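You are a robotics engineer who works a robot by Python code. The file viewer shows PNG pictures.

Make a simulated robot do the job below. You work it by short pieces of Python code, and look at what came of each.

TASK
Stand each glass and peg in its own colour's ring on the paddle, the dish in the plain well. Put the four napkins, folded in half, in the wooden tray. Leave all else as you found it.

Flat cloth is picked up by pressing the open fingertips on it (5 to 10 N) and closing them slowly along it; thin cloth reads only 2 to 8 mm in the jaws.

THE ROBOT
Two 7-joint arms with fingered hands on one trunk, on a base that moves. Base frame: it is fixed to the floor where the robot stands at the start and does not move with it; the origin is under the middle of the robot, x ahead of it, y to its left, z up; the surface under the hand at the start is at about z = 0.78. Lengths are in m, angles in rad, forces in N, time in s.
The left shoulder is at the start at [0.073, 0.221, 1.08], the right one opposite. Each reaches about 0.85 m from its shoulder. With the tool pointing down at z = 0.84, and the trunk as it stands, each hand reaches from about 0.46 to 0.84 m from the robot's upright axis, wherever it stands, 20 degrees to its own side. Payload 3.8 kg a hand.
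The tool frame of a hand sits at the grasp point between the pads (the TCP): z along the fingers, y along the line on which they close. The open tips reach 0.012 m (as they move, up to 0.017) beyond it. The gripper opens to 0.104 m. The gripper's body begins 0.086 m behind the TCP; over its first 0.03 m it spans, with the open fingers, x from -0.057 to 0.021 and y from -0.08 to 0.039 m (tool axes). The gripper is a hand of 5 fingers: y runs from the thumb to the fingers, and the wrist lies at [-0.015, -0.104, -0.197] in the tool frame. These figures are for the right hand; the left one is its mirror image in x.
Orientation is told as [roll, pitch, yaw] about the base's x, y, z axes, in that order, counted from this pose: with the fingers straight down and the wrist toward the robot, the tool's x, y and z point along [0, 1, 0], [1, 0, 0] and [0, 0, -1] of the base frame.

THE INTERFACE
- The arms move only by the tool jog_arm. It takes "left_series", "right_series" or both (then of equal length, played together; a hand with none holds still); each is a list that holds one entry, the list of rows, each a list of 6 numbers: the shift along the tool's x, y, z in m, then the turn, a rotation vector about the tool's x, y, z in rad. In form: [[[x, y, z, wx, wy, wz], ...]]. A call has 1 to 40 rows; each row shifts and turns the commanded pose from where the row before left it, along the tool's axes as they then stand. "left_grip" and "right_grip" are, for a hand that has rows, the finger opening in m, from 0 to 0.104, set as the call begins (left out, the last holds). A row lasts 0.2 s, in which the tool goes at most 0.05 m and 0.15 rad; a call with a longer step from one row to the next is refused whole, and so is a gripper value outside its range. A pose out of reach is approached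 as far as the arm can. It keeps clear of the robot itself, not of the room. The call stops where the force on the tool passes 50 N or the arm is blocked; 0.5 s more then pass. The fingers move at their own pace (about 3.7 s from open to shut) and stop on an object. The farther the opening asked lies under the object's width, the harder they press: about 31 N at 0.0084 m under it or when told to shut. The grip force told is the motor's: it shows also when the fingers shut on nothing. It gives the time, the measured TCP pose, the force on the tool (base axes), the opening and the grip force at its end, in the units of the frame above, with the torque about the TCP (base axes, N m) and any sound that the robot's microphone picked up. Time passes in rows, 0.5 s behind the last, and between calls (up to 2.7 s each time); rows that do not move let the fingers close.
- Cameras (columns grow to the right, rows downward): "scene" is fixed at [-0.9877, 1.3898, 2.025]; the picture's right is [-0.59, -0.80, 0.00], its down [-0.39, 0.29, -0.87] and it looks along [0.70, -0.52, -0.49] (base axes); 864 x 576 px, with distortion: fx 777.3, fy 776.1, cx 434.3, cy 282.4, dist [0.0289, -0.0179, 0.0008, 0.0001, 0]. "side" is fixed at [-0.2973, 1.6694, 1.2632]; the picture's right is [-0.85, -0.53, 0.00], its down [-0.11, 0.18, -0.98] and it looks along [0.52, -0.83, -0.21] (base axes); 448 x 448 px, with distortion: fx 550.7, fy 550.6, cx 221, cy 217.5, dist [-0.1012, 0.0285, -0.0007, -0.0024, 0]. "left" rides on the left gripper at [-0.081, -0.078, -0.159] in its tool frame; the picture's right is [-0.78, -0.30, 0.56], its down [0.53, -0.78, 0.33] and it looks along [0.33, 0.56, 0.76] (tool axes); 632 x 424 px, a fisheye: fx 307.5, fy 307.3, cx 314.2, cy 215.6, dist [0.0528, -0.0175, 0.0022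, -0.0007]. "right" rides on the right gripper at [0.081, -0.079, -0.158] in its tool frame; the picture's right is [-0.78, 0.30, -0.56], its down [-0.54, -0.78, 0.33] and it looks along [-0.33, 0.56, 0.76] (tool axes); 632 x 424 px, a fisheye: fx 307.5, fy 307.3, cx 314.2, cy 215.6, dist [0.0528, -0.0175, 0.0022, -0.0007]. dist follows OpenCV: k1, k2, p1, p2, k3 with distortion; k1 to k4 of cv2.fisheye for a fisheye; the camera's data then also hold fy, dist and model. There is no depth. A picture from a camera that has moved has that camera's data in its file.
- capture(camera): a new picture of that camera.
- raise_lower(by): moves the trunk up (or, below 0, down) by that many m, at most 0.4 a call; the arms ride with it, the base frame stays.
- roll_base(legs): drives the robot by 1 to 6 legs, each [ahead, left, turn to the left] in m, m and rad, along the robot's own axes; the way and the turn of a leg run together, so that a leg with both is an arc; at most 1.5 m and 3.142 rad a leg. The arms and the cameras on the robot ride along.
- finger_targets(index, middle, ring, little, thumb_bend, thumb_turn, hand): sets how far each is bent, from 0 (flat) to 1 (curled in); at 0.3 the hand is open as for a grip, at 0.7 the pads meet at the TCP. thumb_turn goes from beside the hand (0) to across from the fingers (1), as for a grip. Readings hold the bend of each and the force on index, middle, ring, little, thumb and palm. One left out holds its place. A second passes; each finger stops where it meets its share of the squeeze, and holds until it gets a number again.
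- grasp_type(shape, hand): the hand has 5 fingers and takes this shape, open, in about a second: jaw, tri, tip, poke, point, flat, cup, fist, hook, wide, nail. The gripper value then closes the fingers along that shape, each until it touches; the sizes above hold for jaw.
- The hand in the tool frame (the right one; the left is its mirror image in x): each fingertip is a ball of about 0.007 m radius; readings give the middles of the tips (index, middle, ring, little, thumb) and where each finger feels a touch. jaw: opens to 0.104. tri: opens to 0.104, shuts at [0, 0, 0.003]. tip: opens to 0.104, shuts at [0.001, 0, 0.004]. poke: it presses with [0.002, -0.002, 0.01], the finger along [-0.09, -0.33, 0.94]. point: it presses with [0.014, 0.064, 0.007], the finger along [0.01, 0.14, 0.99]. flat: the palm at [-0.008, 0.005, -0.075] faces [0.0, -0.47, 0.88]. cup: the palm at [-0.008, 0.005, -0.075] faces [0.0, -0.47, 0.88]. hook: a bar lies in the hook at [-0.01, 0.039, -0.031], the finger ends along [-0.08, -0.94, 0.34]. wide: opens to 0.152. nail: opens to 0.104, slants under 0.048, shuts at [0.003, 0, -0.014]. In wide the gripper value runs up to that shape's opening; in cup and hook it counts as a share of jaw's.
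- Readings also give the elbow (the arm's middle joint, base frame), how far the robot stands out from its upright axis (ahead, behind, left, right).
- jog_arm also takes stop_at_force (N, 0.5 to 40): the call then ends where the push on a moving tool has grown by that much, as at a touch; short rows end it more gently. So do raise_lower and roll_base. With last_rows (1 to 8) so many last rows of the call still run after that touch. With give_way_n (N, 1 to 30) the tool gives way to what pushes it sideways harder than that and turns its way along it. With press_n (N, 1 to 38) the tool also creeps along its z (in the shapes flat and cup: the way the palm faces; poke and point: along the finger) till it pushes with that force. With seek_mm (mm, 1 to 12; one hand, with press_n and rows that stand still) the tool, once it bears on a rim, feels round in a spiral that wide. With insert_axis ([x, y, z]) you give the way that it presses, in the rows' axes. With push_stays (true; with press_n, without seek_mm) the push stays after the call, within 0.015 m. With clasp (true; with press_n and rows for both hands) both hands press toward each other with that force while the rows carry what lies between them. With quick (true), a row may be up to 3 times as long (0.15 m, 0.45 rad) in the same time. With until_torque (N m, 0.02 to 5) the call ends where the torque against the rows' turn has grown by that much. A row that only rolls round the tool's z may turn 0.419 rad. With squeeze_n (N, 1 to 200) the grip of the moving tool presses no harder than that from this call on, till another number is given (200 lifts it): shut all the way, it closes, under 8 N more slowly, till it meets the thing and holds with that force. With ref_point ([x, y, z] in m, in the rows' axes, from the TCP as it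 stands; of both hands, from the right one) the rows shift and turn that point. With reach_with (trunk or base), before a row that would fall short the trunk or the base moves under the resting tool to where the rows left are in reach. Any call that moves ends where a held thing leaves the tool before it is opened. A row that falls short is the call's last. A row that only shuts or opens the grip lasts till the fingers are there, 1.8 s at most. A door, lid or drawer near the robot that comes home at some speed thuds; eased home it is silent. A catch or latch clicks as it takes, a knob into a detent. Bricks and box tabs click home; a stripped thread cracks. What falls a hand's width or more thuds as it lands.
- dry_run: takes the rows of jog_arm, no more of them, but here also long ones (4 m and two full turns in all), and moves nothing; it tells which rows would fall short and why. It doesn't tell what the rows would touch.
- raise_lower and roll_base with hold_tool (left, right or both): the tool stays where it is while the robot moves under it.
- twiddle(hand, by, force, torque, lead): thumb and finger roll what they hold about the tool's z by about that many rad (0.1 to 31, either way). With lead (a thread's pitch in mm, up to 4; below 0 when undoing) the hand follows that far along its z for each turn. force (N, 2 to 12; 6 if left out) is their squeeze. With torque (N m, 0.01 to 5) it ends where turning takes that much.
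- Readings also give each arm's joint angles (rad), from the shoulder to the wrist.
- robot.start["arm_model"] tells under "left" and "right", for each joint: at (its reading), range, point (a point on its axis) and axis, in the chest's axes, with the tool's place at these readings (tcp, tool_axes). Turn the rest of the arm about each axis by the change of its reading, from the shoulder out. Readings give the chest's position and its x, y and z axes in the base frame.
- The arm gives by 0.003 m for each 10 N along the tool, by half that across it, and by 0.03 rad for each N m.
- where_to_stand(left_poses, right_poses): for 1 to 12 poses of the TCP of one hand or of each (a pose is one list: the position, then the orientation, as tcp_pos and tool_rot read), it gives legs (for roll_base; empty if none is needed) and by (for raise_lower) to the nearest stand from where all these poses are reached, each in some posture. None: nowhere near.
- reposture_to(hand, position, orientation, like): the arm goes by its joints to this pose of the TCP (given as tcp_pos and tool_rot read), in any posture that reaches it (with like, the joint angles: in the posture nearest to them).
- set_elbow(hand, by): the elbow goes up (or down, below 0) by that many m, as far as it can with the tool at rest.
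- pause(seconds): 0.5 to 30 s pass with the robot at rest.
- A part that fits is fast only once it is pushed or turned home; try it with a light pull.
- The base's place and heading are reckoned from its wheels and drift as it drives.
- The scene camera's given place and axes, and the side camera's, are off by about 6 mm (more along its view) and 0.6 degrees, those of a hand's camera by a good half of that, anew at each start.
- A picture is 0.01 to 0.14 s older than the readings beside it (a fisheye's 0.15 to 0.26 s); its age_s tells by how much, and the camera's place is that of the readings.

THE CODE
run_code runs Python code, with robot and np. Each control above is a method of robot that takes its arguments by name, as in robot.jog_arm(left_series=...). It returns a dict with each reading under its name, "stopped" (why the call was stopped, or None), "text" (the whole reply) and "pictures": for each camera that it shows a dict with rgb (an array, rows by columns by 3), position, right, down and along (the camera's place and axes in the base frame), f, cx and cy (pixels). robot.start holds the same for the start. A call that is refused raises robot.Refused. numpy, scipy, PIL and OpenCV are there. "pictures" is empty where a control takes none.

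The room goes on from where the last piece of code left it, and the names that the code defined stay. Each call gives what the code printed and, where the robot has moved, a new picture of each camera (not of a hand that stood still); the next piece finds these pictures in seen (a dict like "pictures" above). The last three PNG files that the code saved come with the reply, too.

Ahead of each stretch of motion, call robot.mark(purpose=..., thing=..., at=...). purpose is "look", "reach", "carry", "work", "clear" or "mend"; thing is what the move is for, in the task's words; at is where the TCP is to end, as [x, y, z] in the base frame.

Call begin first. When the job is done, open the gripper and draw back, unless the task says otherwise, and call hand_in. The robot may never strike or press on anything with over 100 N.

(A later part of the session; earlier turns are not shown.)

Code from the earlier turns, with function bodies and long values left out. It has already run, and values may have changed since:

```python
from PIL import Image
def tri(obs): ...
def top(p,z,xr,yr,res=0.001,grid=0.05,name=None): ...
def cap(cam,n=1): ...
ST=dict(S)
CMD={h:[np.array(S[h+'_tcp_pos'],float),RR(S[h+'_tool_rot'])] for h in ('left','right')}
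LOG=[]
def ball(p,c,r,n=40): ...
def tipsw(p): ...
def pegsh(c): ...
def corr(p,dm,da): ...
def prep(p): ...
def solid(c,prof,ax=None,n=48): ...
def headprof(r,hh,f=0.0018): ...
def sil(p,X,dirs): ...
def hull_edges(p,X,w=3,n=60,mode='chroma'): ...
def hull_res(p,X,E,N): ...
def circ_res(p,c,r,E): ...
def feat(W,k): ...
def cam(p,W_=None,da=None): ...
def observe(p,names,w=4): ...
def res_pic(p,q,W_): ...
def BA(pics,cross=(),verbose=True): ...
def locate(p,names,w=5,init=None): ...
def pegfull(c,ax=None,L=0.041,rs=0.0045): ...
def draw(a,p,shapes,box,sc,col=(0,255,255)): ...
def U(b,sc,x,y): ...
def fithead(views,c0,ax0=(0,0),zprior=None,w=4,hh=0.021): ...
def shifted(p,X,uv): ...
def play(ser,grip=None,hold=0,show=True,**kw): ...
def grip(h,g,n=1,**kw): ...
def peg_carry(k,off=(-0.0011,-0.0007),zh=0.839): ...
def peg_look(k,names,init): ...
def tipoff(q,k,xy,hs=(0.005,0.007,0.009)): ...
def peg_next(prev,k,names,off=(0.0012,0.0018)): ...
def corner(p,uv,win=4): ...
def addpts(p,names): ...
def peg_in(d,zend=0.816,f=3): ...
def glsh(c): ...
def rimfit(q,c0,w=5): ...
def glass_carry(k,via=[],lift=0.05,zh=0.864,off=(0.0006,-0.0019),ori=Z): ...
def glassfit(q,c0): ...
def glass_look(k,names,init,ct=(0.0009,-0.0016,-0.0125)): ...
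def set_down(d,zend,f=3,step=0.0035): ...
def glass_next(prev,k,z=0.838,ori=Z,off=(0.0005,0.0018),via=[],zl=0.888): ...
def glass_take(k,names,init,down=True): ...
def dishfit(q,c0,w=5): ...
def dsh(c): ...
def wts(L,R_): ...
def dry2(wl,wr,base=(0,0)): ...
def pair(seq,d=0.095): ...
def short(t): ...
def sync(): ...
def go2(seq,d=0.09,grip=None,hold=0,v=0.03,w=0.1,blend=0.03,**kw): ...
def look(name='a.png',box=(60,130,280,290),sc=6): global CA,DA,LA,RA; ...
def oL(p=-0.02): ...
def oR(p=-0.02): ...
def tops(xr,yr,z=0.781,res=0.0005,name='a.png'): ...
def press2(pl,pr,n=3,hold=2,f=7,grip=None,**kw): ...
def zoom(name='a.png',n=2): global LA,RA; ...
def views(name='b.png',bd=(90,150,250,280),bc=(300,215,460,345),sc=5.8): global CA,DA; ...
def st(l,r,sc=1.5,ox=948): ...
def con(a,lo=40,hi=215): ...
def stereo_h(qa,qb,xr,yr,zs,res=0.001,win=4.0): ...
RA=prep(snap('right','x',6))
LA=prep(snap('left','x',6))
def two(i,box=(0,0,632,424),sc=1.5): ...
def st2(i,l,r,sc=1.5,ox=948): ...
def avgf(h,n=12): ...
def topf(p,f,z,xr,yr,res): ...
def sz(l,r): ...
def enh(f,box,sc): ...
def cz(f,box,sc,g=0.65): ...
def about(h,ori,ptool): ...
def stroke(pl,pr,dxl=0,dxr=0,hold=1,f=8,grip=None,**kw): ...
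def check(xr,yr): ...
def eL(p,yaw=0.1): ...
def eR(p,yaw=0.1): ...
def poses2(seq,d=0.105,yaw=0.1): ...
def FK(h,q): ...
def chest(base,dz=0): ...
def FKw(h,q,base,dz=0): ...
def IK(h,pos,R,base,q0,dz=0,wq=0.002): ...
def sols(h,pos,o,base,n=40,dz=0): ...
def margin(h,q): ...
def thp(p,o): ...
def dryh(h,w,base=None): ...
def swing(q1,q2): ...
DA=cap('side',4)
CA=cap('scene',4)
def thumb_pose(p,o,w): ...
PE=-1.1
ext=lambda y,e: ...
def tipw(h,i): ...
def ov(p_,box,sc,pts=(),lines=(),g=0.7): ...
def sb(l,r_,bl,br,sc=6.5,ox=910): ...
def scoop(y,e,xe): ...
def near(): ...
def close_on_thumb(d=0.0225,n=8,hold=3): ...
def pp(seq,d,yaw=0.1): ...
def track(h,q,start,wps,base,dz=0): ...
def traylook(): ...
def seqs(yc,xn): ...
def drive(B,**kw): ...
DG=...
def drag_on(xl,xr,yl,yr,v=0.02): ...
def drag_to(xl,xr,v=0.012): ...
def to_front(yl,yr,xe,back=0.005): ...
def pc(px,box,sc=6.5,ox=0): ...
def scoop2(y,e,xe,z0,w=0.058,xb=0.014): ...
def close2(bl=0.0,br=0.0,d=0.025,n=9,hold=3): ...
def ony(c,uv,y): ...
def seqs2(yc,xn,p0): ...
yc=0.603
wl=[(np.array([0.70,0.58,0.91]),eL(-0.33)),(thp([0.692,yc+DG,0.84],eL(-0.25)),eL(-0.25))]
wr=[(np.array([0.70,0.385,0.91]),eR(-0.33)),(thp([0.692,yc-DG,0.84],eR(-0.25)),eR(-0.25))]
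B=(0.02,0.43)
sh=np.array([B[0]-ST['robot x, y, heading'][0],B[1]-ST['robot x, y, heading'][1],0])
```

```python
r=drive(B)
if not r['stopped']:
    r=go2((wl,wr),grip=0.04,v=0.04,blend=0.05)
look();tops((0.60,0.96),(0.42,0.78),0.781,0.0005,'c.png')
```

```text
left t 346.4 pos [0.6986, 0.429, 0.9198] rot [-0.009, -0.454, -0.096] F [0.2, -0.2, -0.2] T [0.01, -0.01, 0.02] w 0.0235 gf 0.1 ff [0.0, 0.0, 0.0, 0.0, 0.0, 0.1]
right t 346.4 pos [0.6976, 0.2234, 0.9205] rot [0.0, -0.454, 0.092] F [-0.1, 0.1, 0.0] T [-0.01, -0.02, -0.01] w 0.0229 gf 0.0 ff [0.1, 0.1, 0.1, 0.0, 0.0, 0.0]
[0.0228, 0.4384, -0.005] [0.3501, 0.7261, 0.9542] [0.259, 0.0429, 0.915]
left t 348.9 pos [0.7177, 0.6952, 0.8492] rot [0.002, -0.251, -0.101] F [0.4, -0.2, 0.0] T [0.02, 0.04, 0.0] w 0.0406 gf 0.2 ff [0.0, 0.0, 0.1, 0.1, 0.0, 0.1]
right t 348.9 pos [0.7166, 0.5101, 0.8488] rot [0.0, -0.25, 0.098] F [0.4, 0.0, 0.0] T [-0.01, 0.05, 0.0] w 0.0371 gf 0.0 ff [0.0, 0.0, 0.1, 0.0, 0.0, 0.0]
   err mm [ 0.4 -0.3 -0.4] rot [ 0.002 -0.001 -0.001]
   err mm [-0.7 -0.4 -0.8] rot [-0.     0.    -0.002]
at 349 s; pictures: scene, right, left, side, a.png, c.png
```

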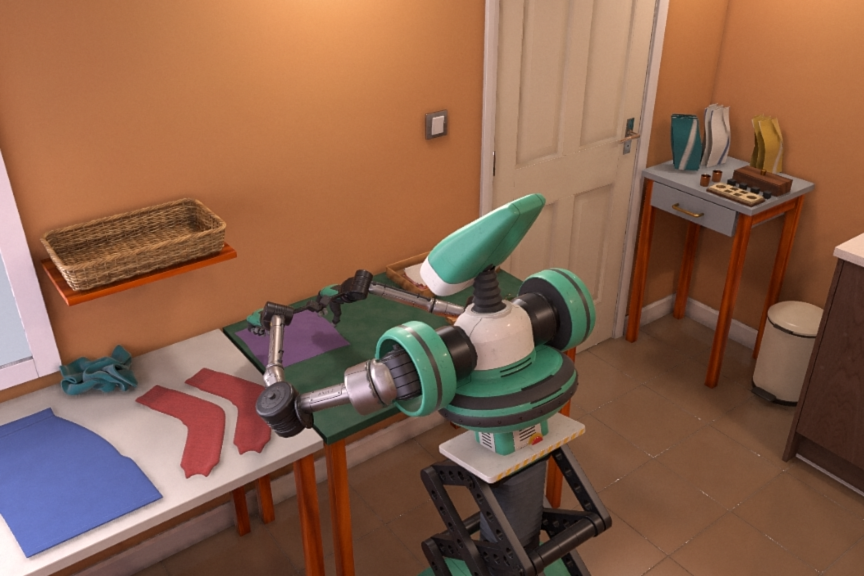

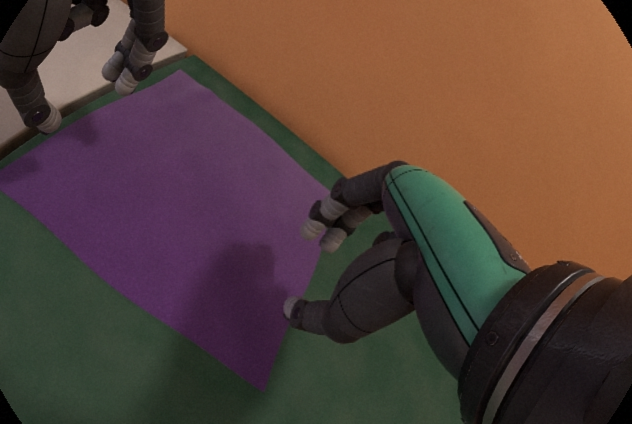

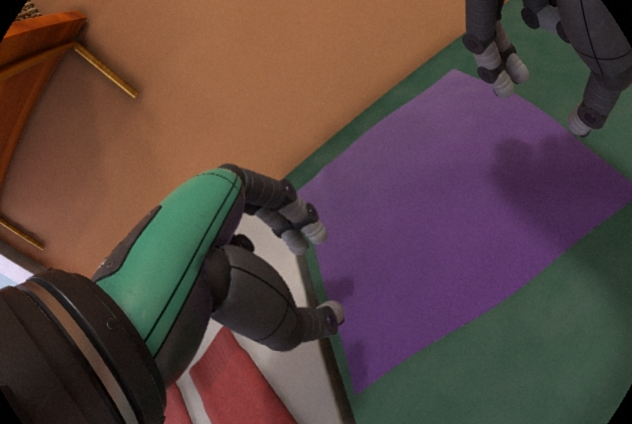

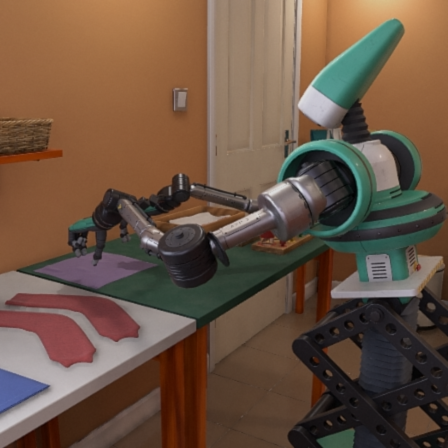

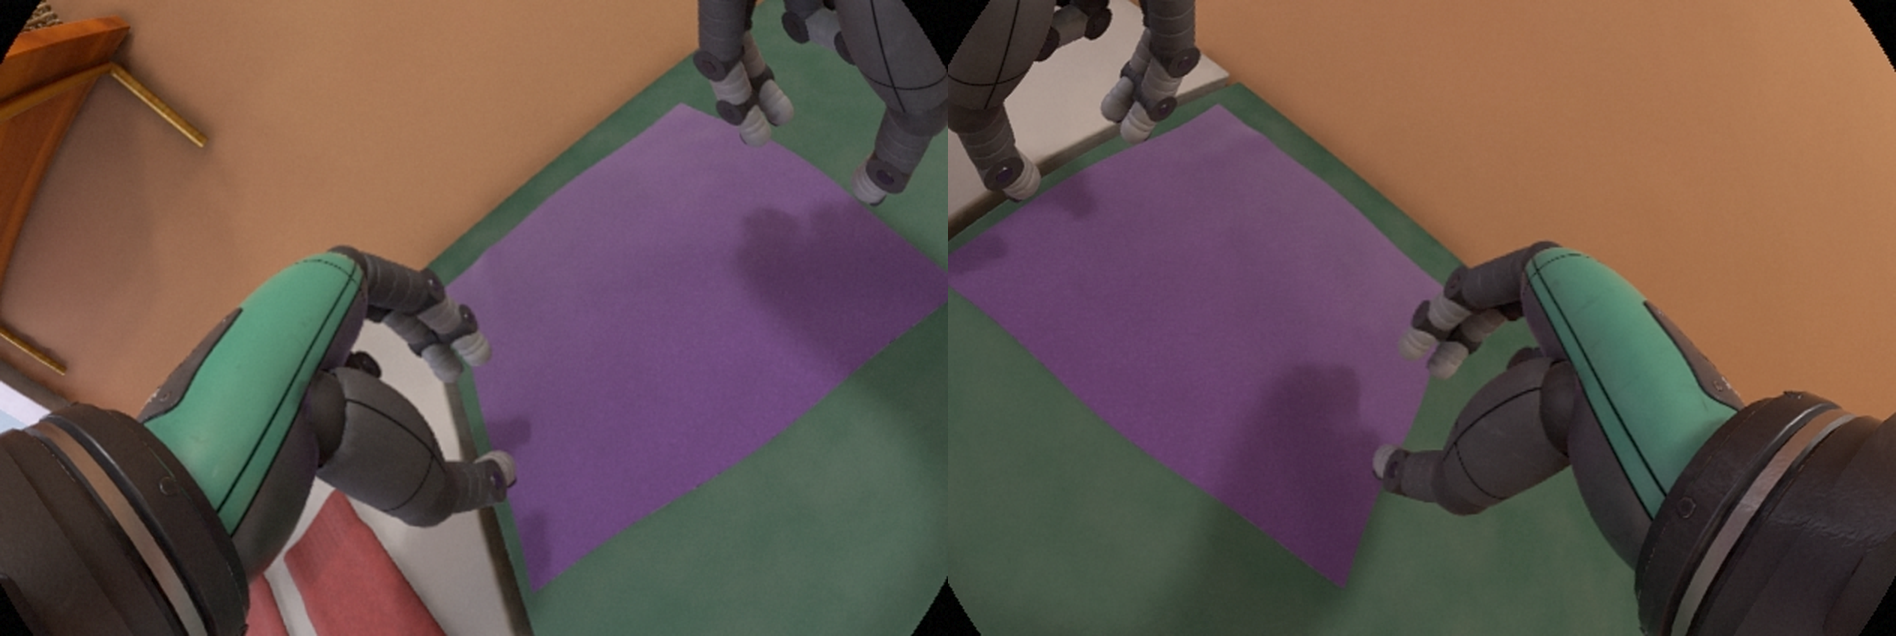

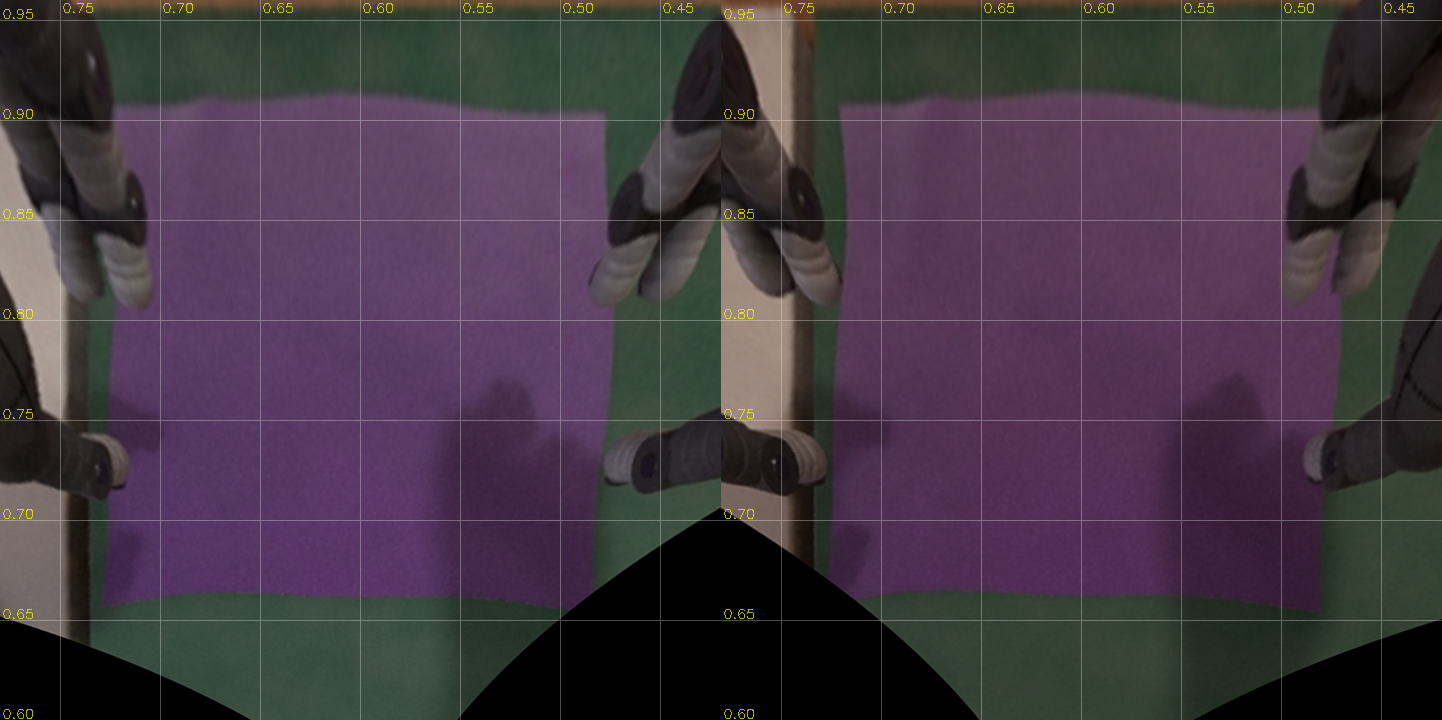

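```python
yc=0.605
r=drag_on(0.694,0.688,yc+0.095,yc-0.095)
fz=[ST[h+'_force'][2] for h in ('left','right')]
if min(fz)<2.0:
    r=play({'left':[],'right':[]},hold=4,press_n=3,push_stays=True);fz=[ST[h+'_force'][2] for h in ('left','right')]
if not r['stopped'] and min(fz)>1.8:
    robot.mark(purpose='work',thing='purple napkin',at=[0.376,0.685,0.80])
    r=drive((-0.207,0.425))
    print(tipw('left',4),tipw('right',4))
look();tops((0.36,0.72),(0.42,0.78),0.781,0.0005,'c.png')
```

```text
left t 350.2 pos [0.7197, 0.6968, 0.8028] rot [0.002, -0.251, -0.101] F [0.0, -0.3, 0.3] T [0.03, 0.04, 0.02] w 0.0406 gf 0.0 ff [0.0, 0.0, 0.1, 0.0, 0.1, 0.1]
right t 350.2 pos [0.713, 0.5116, 0.8026] rot [0.0, -0.25, 0.099] F [0.3, 0.6, 0.3] T [-0.07, 0.07, -0.06] w 0.0371 gf 0.0 ff [0.1, 0.1, 0.1, 0.0, 0.0, 0.0]
   err mm [ 0.4 -0.7 -0.3] rot [ 0.002 -0.001 -0.001]
   err mm [-0.3 -0.9 -0.5] rot [-0.     0.    -0.001]
left t 351.4 pos [0.7202, 0.6966, 0.8007] rot [0.002, -0.251, -0.101] F [-0.8, 0.5, 4.0] T [0.03, 0.2, -0.02] w 0.0409 gf 0.1 ff [0.0, 0.0, 0.0, 0.0, 3.6, 0.1]
right t 351.4 pos [0.7133, 0.5116, 0.8022] rot [0.0, -0.248, 0.099] F [-0.6, -0.6, 2.9] T [-0.04, 0.15, 0.01] w 0.0389 gf 0.1 ff [0.1, 0.1, 0.0, 0.0, 0.4, 0.1]
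   err mm [ 0.1 -0.8  1. ] rot [ 0.002 -0.001 -0.001]
   err mm [-0.4 -1.   0.8] rot [-0.     0.002 -0.001]
thumbs [0.6938 0.7003 0.7913] [0.6876 0.509  0.7925]
left t 353.8 pos [0.4857, 0.6864, 0.8018] rot [0.0, -0.25, -0.098] F [-2.7, -0.9, 5.3] T [0.02, 0.26, 0.04] w 0.0429 gf 0.1 ff [0.0, 0.0, 0.0, 0.1, 4.5, 0.1]
right t 353.8 pos [0.4797, 0.5024, 0.8025] rot [0.002, -0.248, 0.103] F [-0.4, -0.2, 1.5] T [0.02, 0.13, 0.03] w 0.0394 gf 0.0 ff [0.0, 0.0, 0.0, 0.1, 0.2, 0.0]
[-0.2112, 0.4276, -0.0] [0.0361, 0.844, 0.95] [0.1101, 0.2329, 0.9302]
[0.456  0.6899 0.7914] [0.4518 0.5002 0.7922]
at 354 s; pictures: scene, right, left, side, a.png, c.png
```

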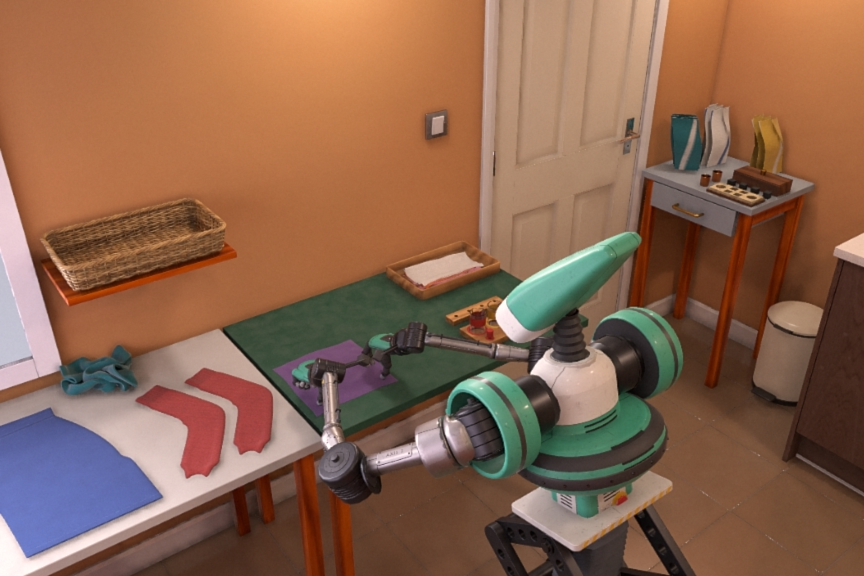

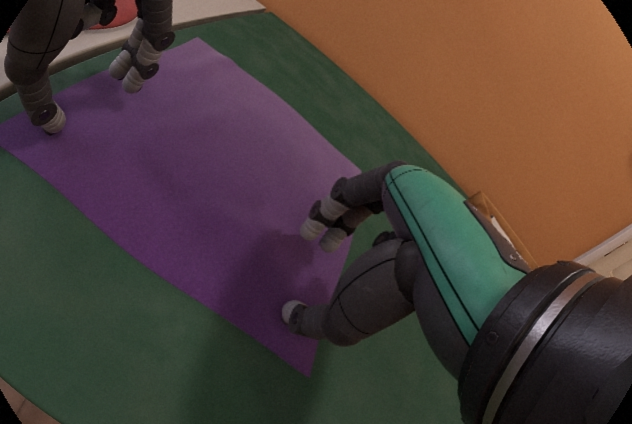

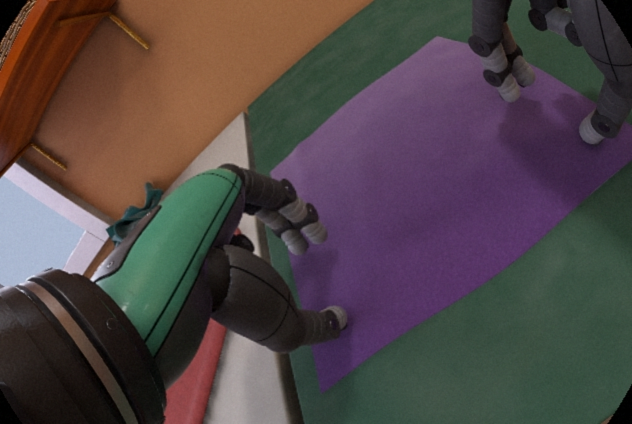

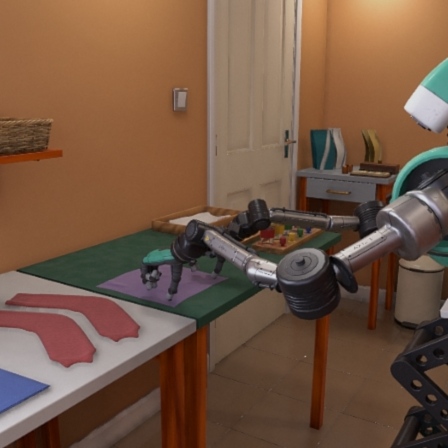

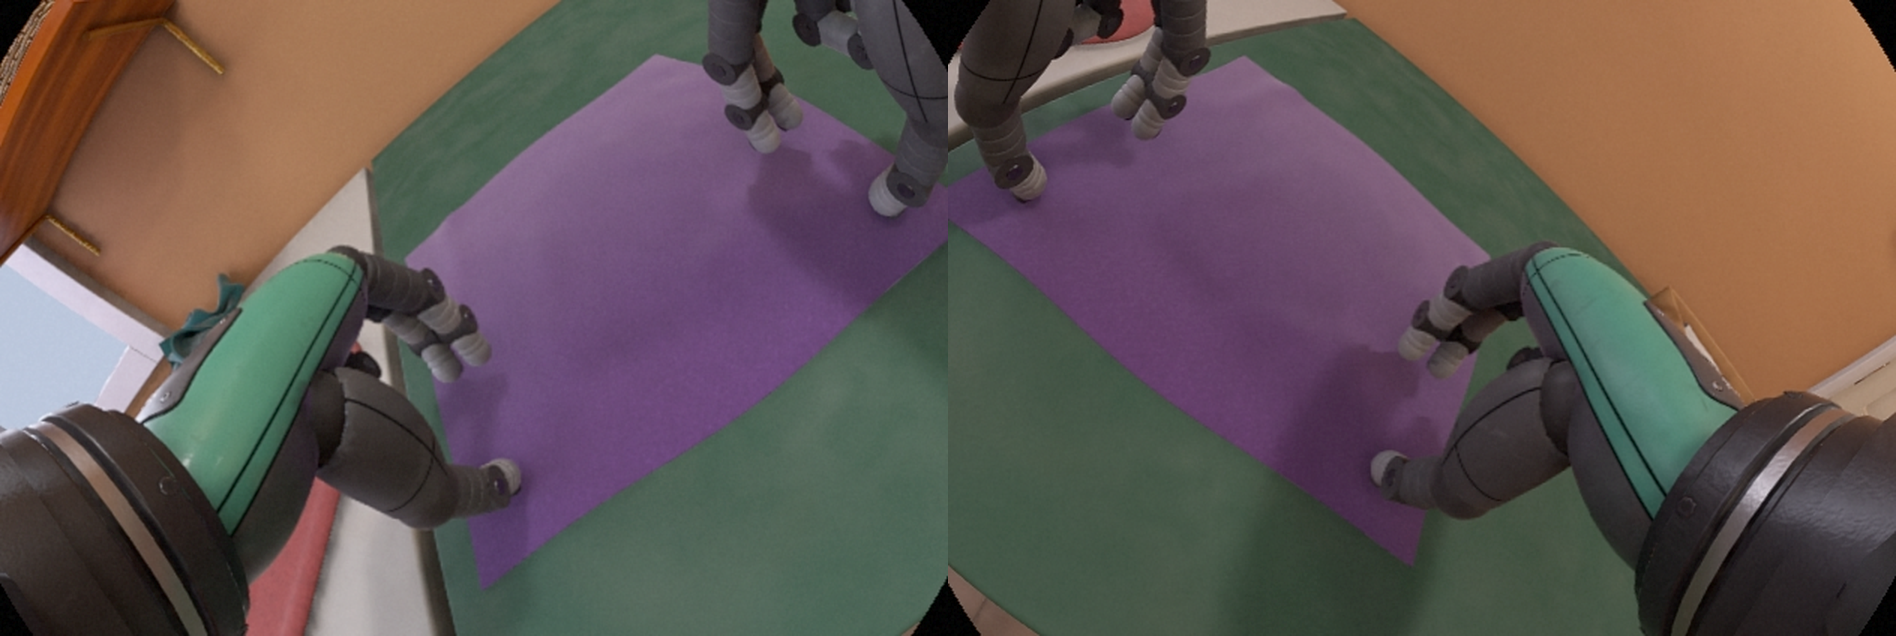

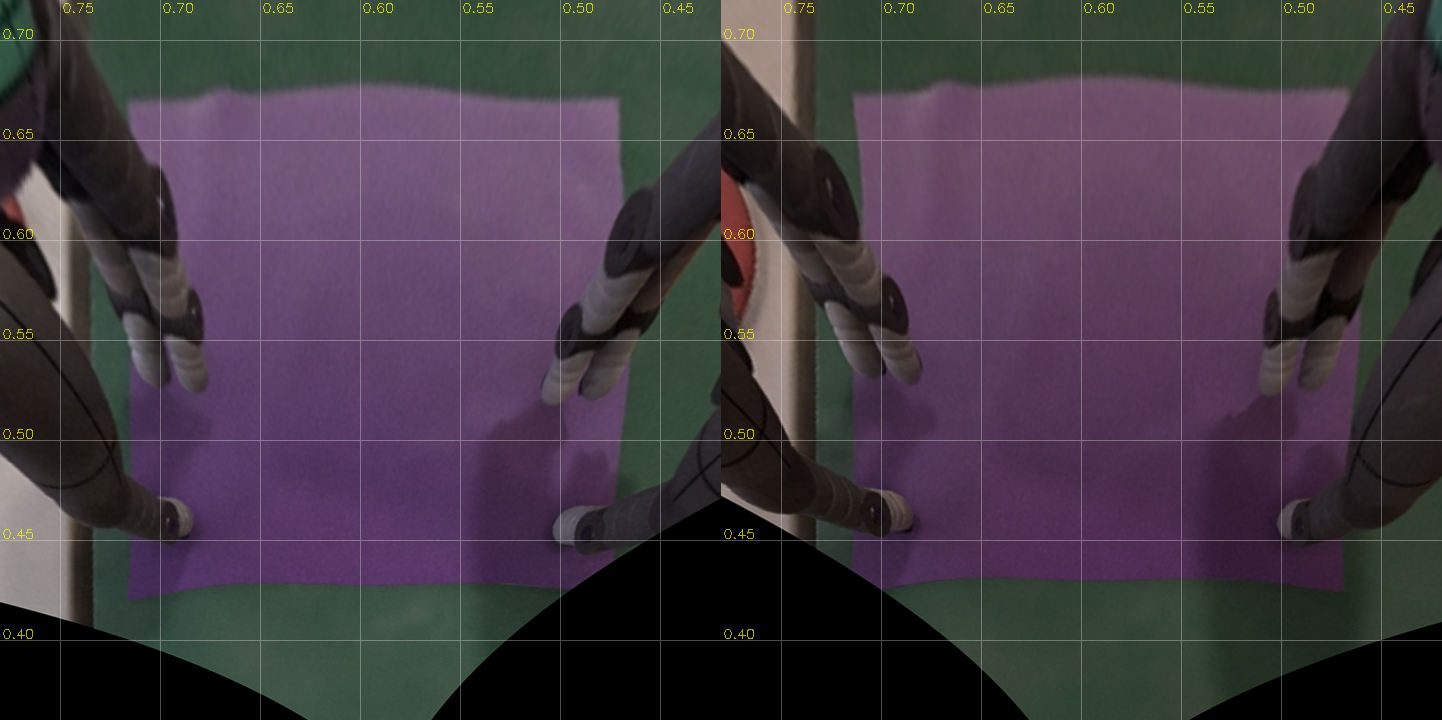

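```python
def to_front2(yl,yr,xe,bl,br):
    ws=[]
    for h,y,e,back in (('left',yl,eL,bl),('right',yr,eR,br)):
        p=CMD[h][0]
        ws.append([(p+[-back,0,0.001],e(-0.25)),(p+[-back-0.006,0,0.016],e(-0.3)),(thumb_pose([xe-0.025,y,0.812],e(-0.55),0.056),e(-0.55)),(thumb_pose([xe-0.046,y,0.785],e(-0.92),0.056),e(-0.92)),(thumb_pose([xe-0.044,y,0.757],e(-1.06),0.056),e(-1.06)),(thumb_pose([xe-0.033,y,0.741],e(PE),0.056),e(PE))])
    r=go2(tuple(ws),grip=0.056,v=0.016,w=0.11,blend=0.004);print('thumbs',tipw('left',4),tipw('right',4));return r
r=drag_to(0.347,0.347,v=0.016)
if not r['stopped']:
    robot.mark(purpose='reach',thing='purple napkin',at=[0.327,0.696,0.788])
    r=to_front2(0.696,0.489,0.342,0.005,0.007)
near()
```

```text
left t 356.1 pos [0.383, 0.686, 0.7995] rot [0.002, -0.259, -0.101] F [7.9, -0.6, 12.2] T [0.01, 0.16, 0.02] w 0.04 gf 0.0 ff [0.1, 0.0, 0.1, 0.1, 5.1, 0.1]
right t 356.1 pos [0.3813, 0.5018, 0.8002] rot [0.007, -0.26, 0.096] F [9.8, 0.7, 14.1] T [-0.01, 0.22, -0.02] w 0.0386 gf 0.0 ff [0.0, 0.0, 0.0, 0.1, 1.7, 0.1]
   err mm [ 5.1 -0.3  2.2] rot [ 0.001 -0.009 -0.002]
   err mm [ 5.3 -0.7  2.2] rot [ 0.006 -0.011 -0.006]
thumbs [0.3604 0.6881 0.7896] [0.3599 0.5003 0.7932]
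left t 359.8 pos [0.3238, 0.6951, 0.7676] rot [0.0, -1.098, -0.096] F [0.3, 0.3, 0.4] T [0.01, 0.07, -0.05] w 0.0568 gf 0.0 ff [0.0, 0.0, 0.0, 0.0, 0.1, 0.0]
right t 359.8 pos [0.3245, 0.4904, 0.7681] rot [-0.002, -1.092, 0.101] F [0.9, -0.3, 0.0] T [0.02, 0.02, 0.07] w 0.056 gf 0.0 ff [0.0, 0.0, 0.1, 0.0, 0.0, 0.0]
   err mm [ 1.7  0.4 -6. ] rot [0.    0.002 0.004]
   err mm [ 2.4  0.1 -5.5] rot [-0.002  0.008 -0.001]
thumbs [0.3105 0.6971 0.7338] [0.3106 0.489  0.7351]
at 360 s; pictures: scene, right, left, side, a.png, b.png, c.png
```

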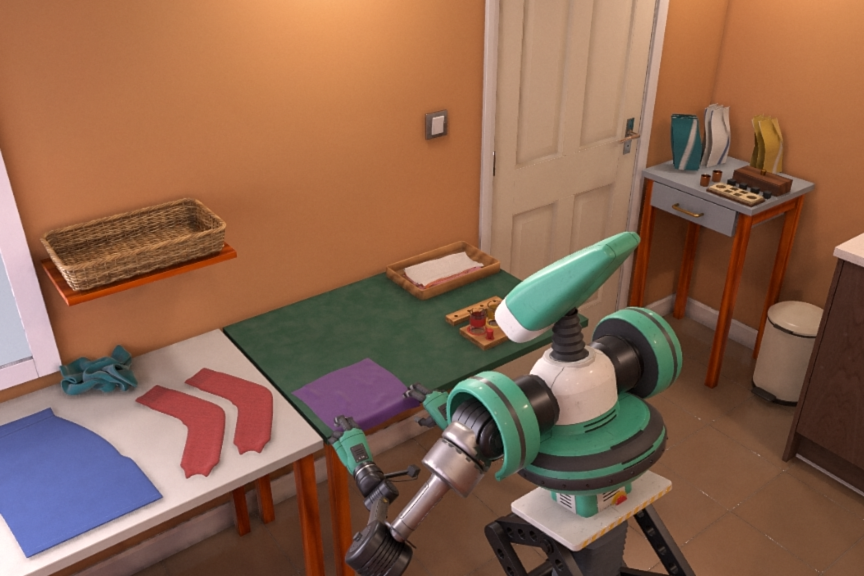

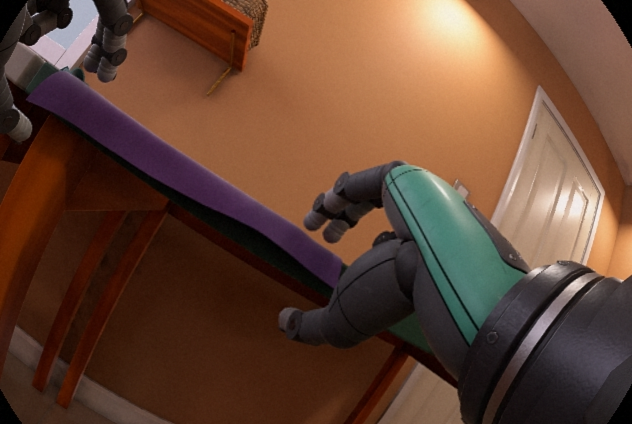

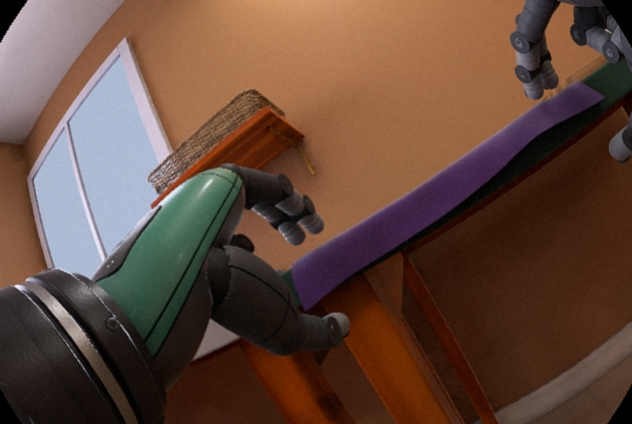

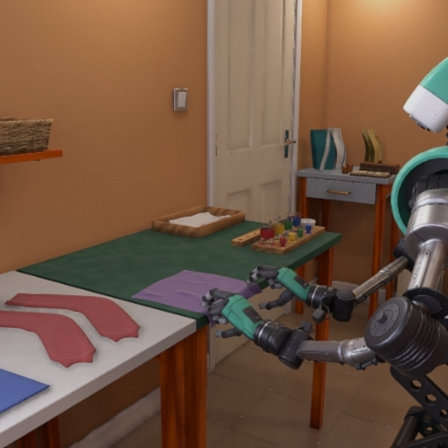

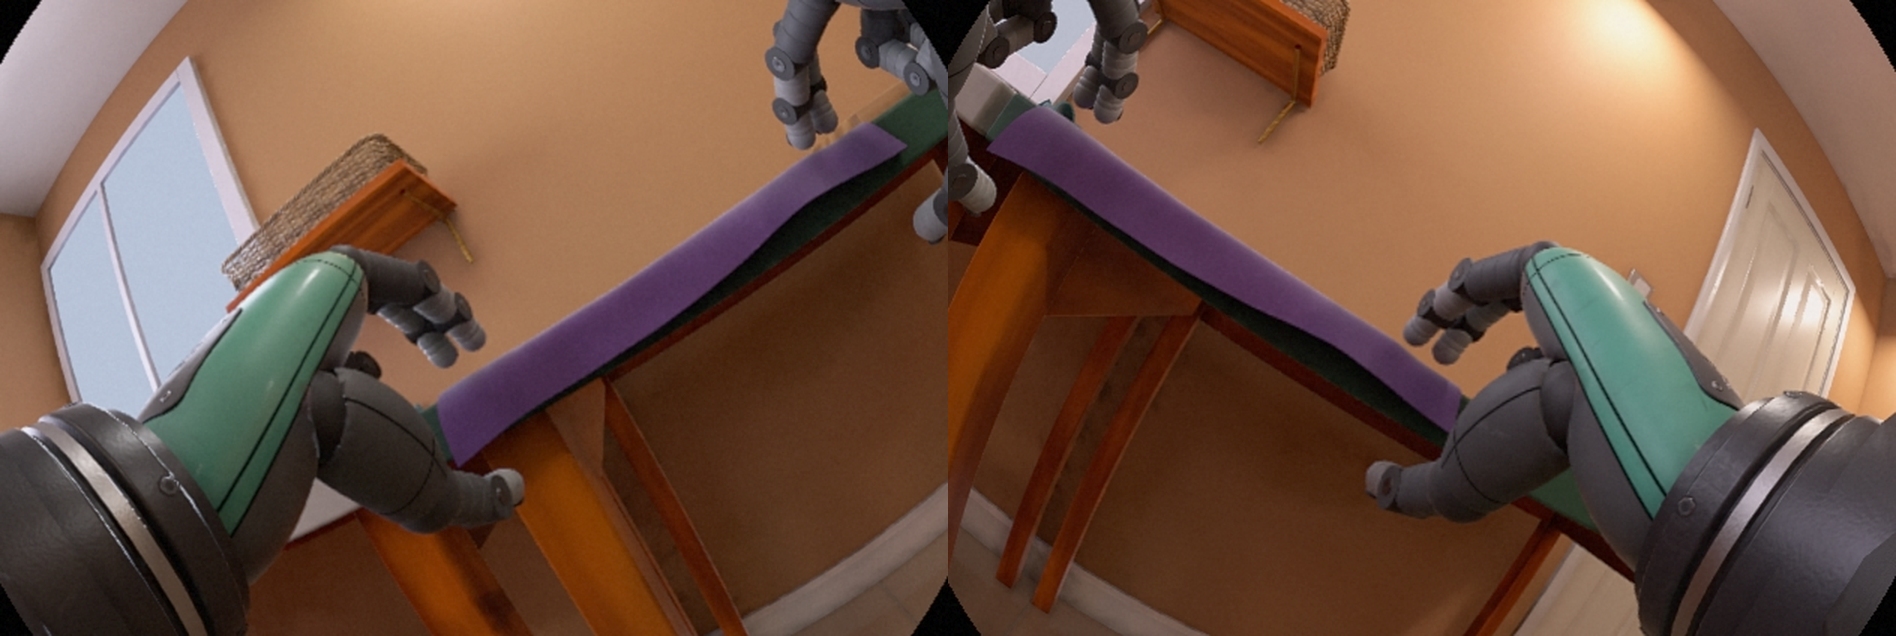

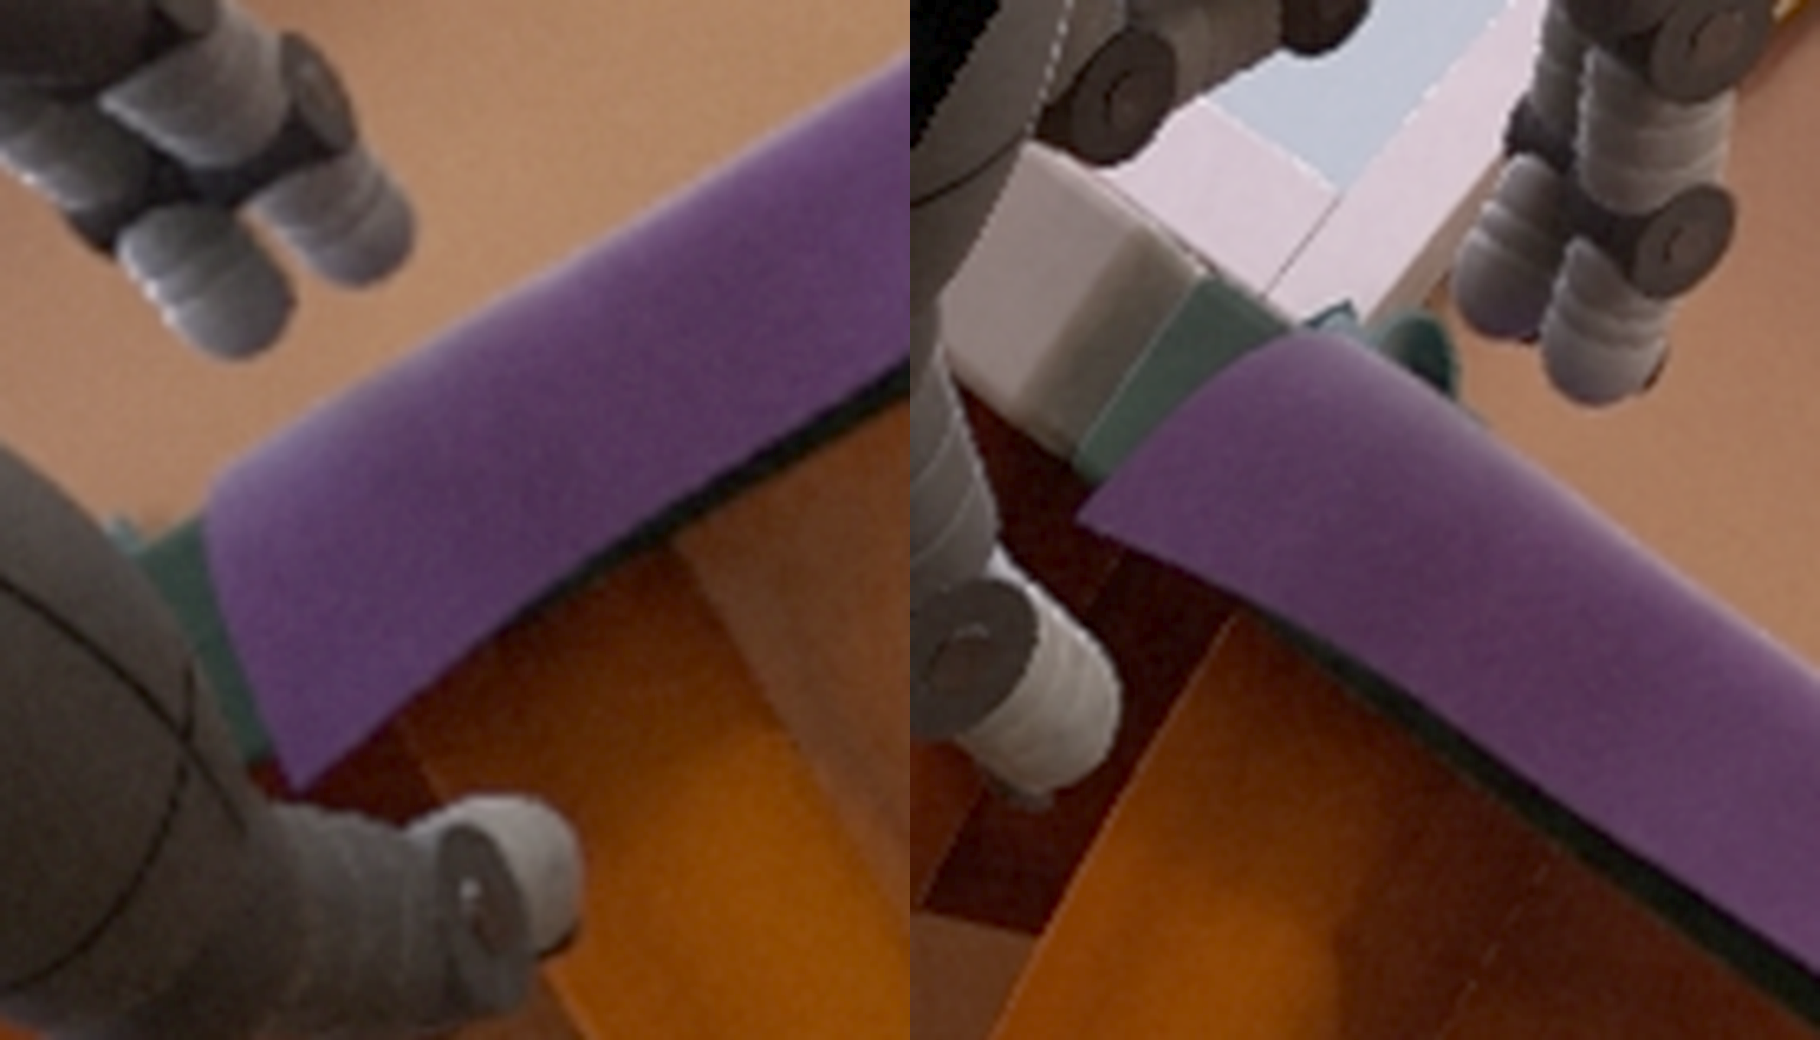

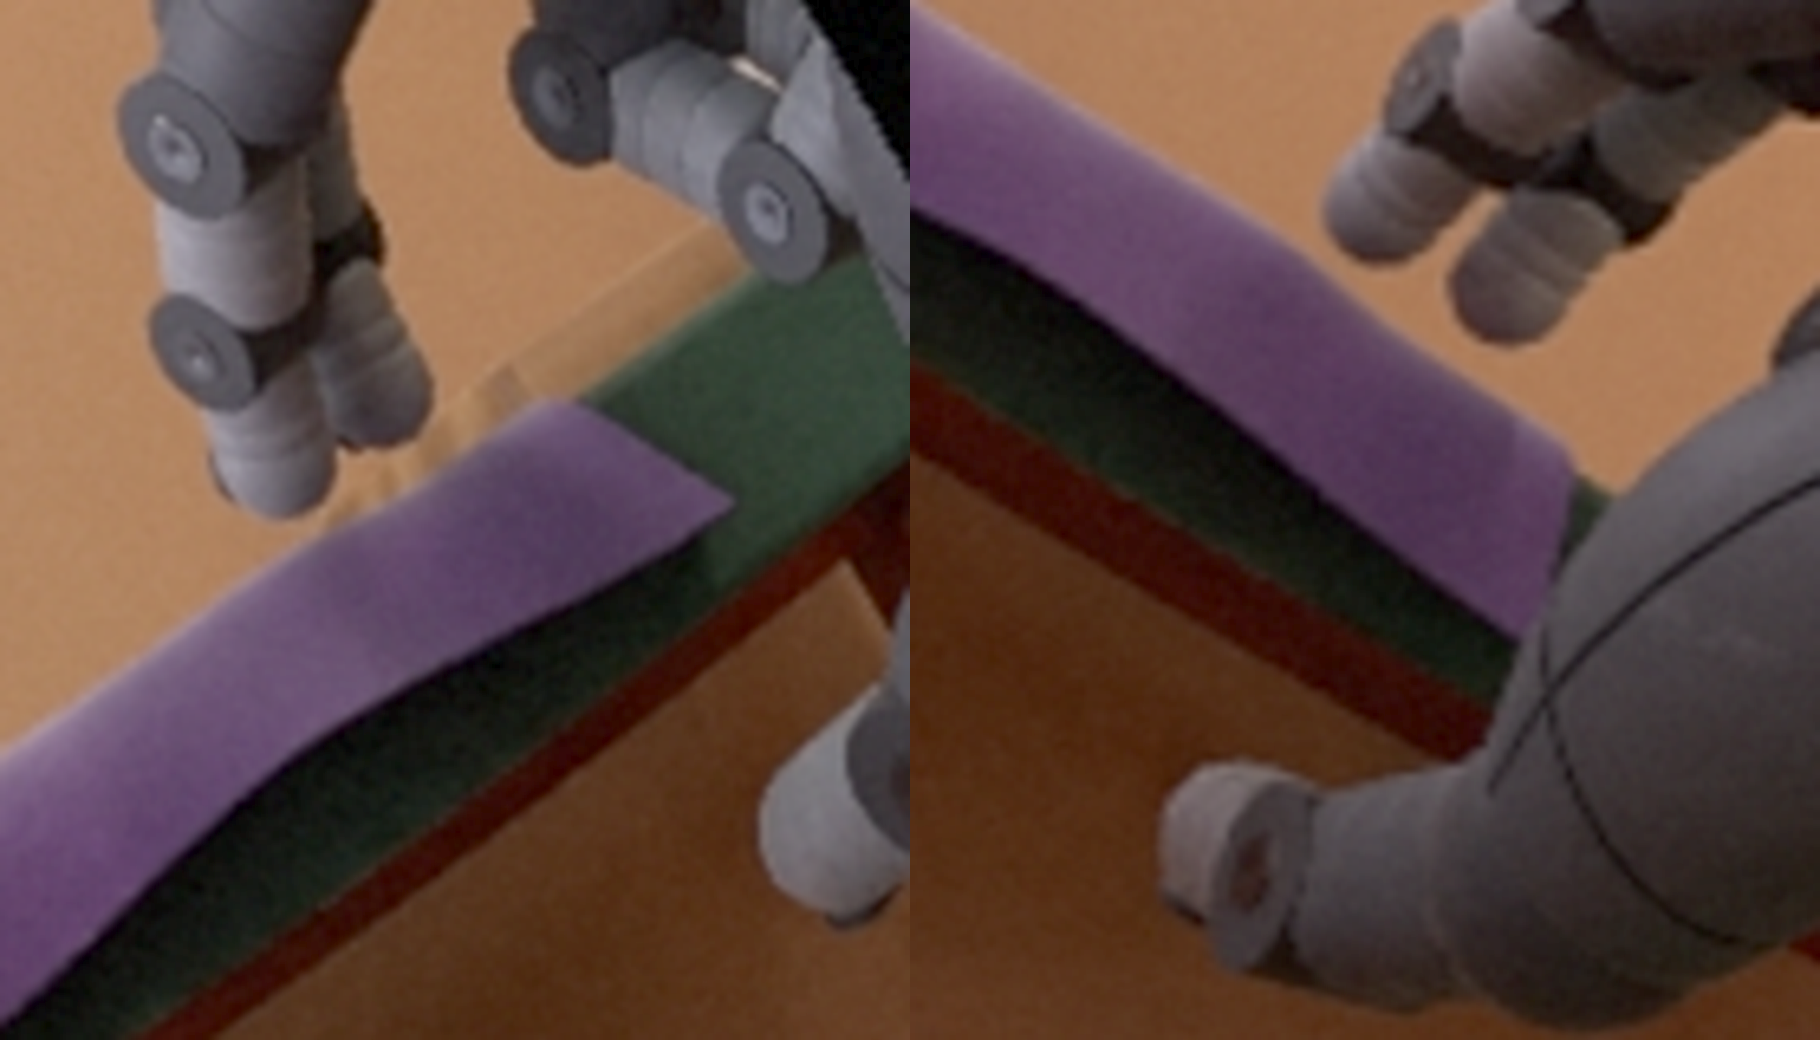

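```python
sync()
print('left corner',tri([(cam(LA),pc((298,792),(260,190))),(cam(RA),pc((1078,518),(0,20),ox=910))]))
print('left thumb',tri([(cam(LA),pc((510,865),(260,190))),(cam(RA),pc((1055,725),(0,20),ox=910))]),tipw('left',4))
for p in ((1535,648),(1550,660)): print('right corner',tri([(cam(LA),pc((735,500),(492,20))),(cam(RA),pc(p,(240,190),ox=910))]))
print('right side at table edge',tri([(cam(LA),pc((578,402),(492,20))),(cam(RA),pc((1573,475),(240,190),ox=910))]))
print('left side at table edge',tri([(cam(LA),pc((205,515),(260,190))),(cam(RA),pc((1290,332),(0,20),ox=910))]))
print('right thumb',tri([(cam(LA),pc((825,845),(492,20))),(cam(RA),pc((1230,835),(240,190),ox=910))]),tipw('right',4))
Image.fromarray(np.hstack([top(CA,0.781,(0.28,0.64),(0.42,0.78),0.0005),top(DA,0.781,(0.28,0.64),(0.42,0.78),0.0005)])).save('a.png')
print(ST['left_elbow'],ST['right_elbow'],ST['left_joint angles'],ST['right_joint angles'])
```

```text
left corner (array([0.3218, 0.712 , 0.7515]), [array([-2.2, -5.2]), array([-3.7,  4.2])])
left thumb (array([0.3158, 0.6947, 0.7359]), [array([-1.9, -4.5]), array([-3.1,  3.6])]) [0.3105 0.6971 0.7338]
right corner (array([0.3176, 0.4721, 0.7613]), [array([-3.1, -5.5]), array([-3.7,  5. ])])
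right corner (array([0.3229, 0.4675, 0.7609]), [array([-3. , -5.3]), array([-3.6,  4.8])])
right side at table edge (array([0.3283, 0.4738, 0.7782]), [array([-2.9, -5.2]), array([-3.6,  4.6])])
left side at table edge (array([0.3321, 0.7099, 0.7799]), [array([-2.2, -4.3]), array([-3. ,  3.8])])
right thumb (array([0.312 , 0.4907, 0.7316]), [array([-3.6, -6.4]), array([-4.2,  6.1])]) [0.3106 0.489  0.7351]
[-0.144, 0.8898, 0.9141] [0.012, 0.145, 0.837] [0.035, 1.028, -0.553, 1.915, -1.604, -0.784, 2.409] [0.771, 0.307, -1.449, 1.632, -1.204, -1.269, 1.773]
at 360 s; pictures: a.png
```

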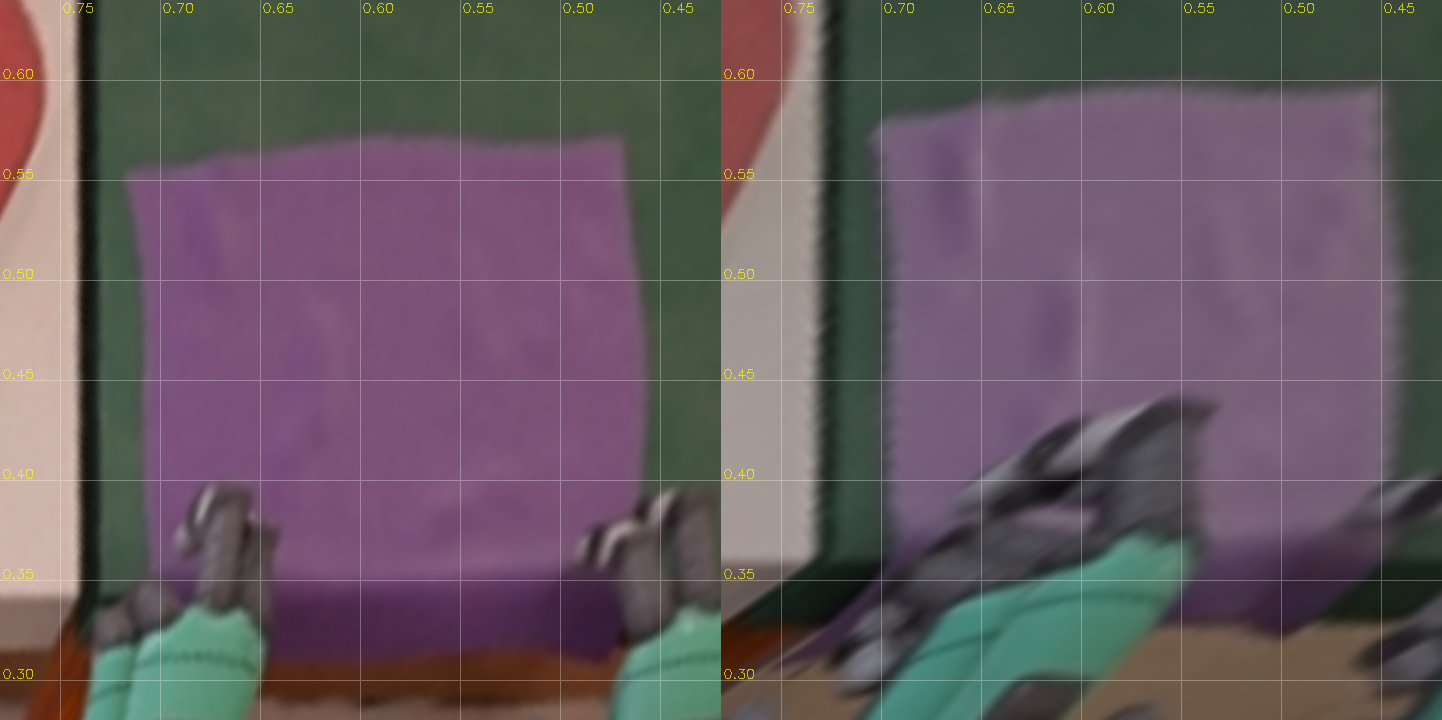

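```python
print('table corner top',tri([(cam(LA),pc((135,552),(260,190))),(cam(RA),pc((1205,275),(0,20),ox=910))]))
print('table corner low',tri([(cam(LA),pc((215,790),(260,190))),(cam(RA),pc((1078,470),(0,20),ox=910))]))
for l in LOG[-8:]: print(l.get('t'),l.get('robot x, y, heading'))
DD=0.1035
print(dry2(*pp([(0.330,0.593,0.825,-1.05),(0.385,0.593,0.94,-0.75),(0.43,0.58,1.03,-0.5),(0.44,0.55,1.078,-0.45)],DD),None))
```

```text
table corner top (array([0.3166, 0.7117, 0.7792]), [array([-2. , -3.7]), array([-2.6,  3.3])])
table corner low (array([0.3327, 0.7252, 0.7546]), [array([-2.1, -4.8]), array([-3.4,  3.9])])
343.7 [0.1009, 0.1183, -0.005]
346.4 [0.0228, 0.4384, -0.005]
348.9 [0.0229, 0.4381, -0.006]
350.2 [0.0229, 0.4381, -0.006]
351.4 [0.0228, 0.4381, -0.005]
353.8 [-0.2112, 0.4276, -0.0]
356.1 [-0.2109, 0.4276, -0.0]
359.8 [-0.211, 0.4276, -0.0]
every row is in reach
at 360 s; pictures: scene, side
```

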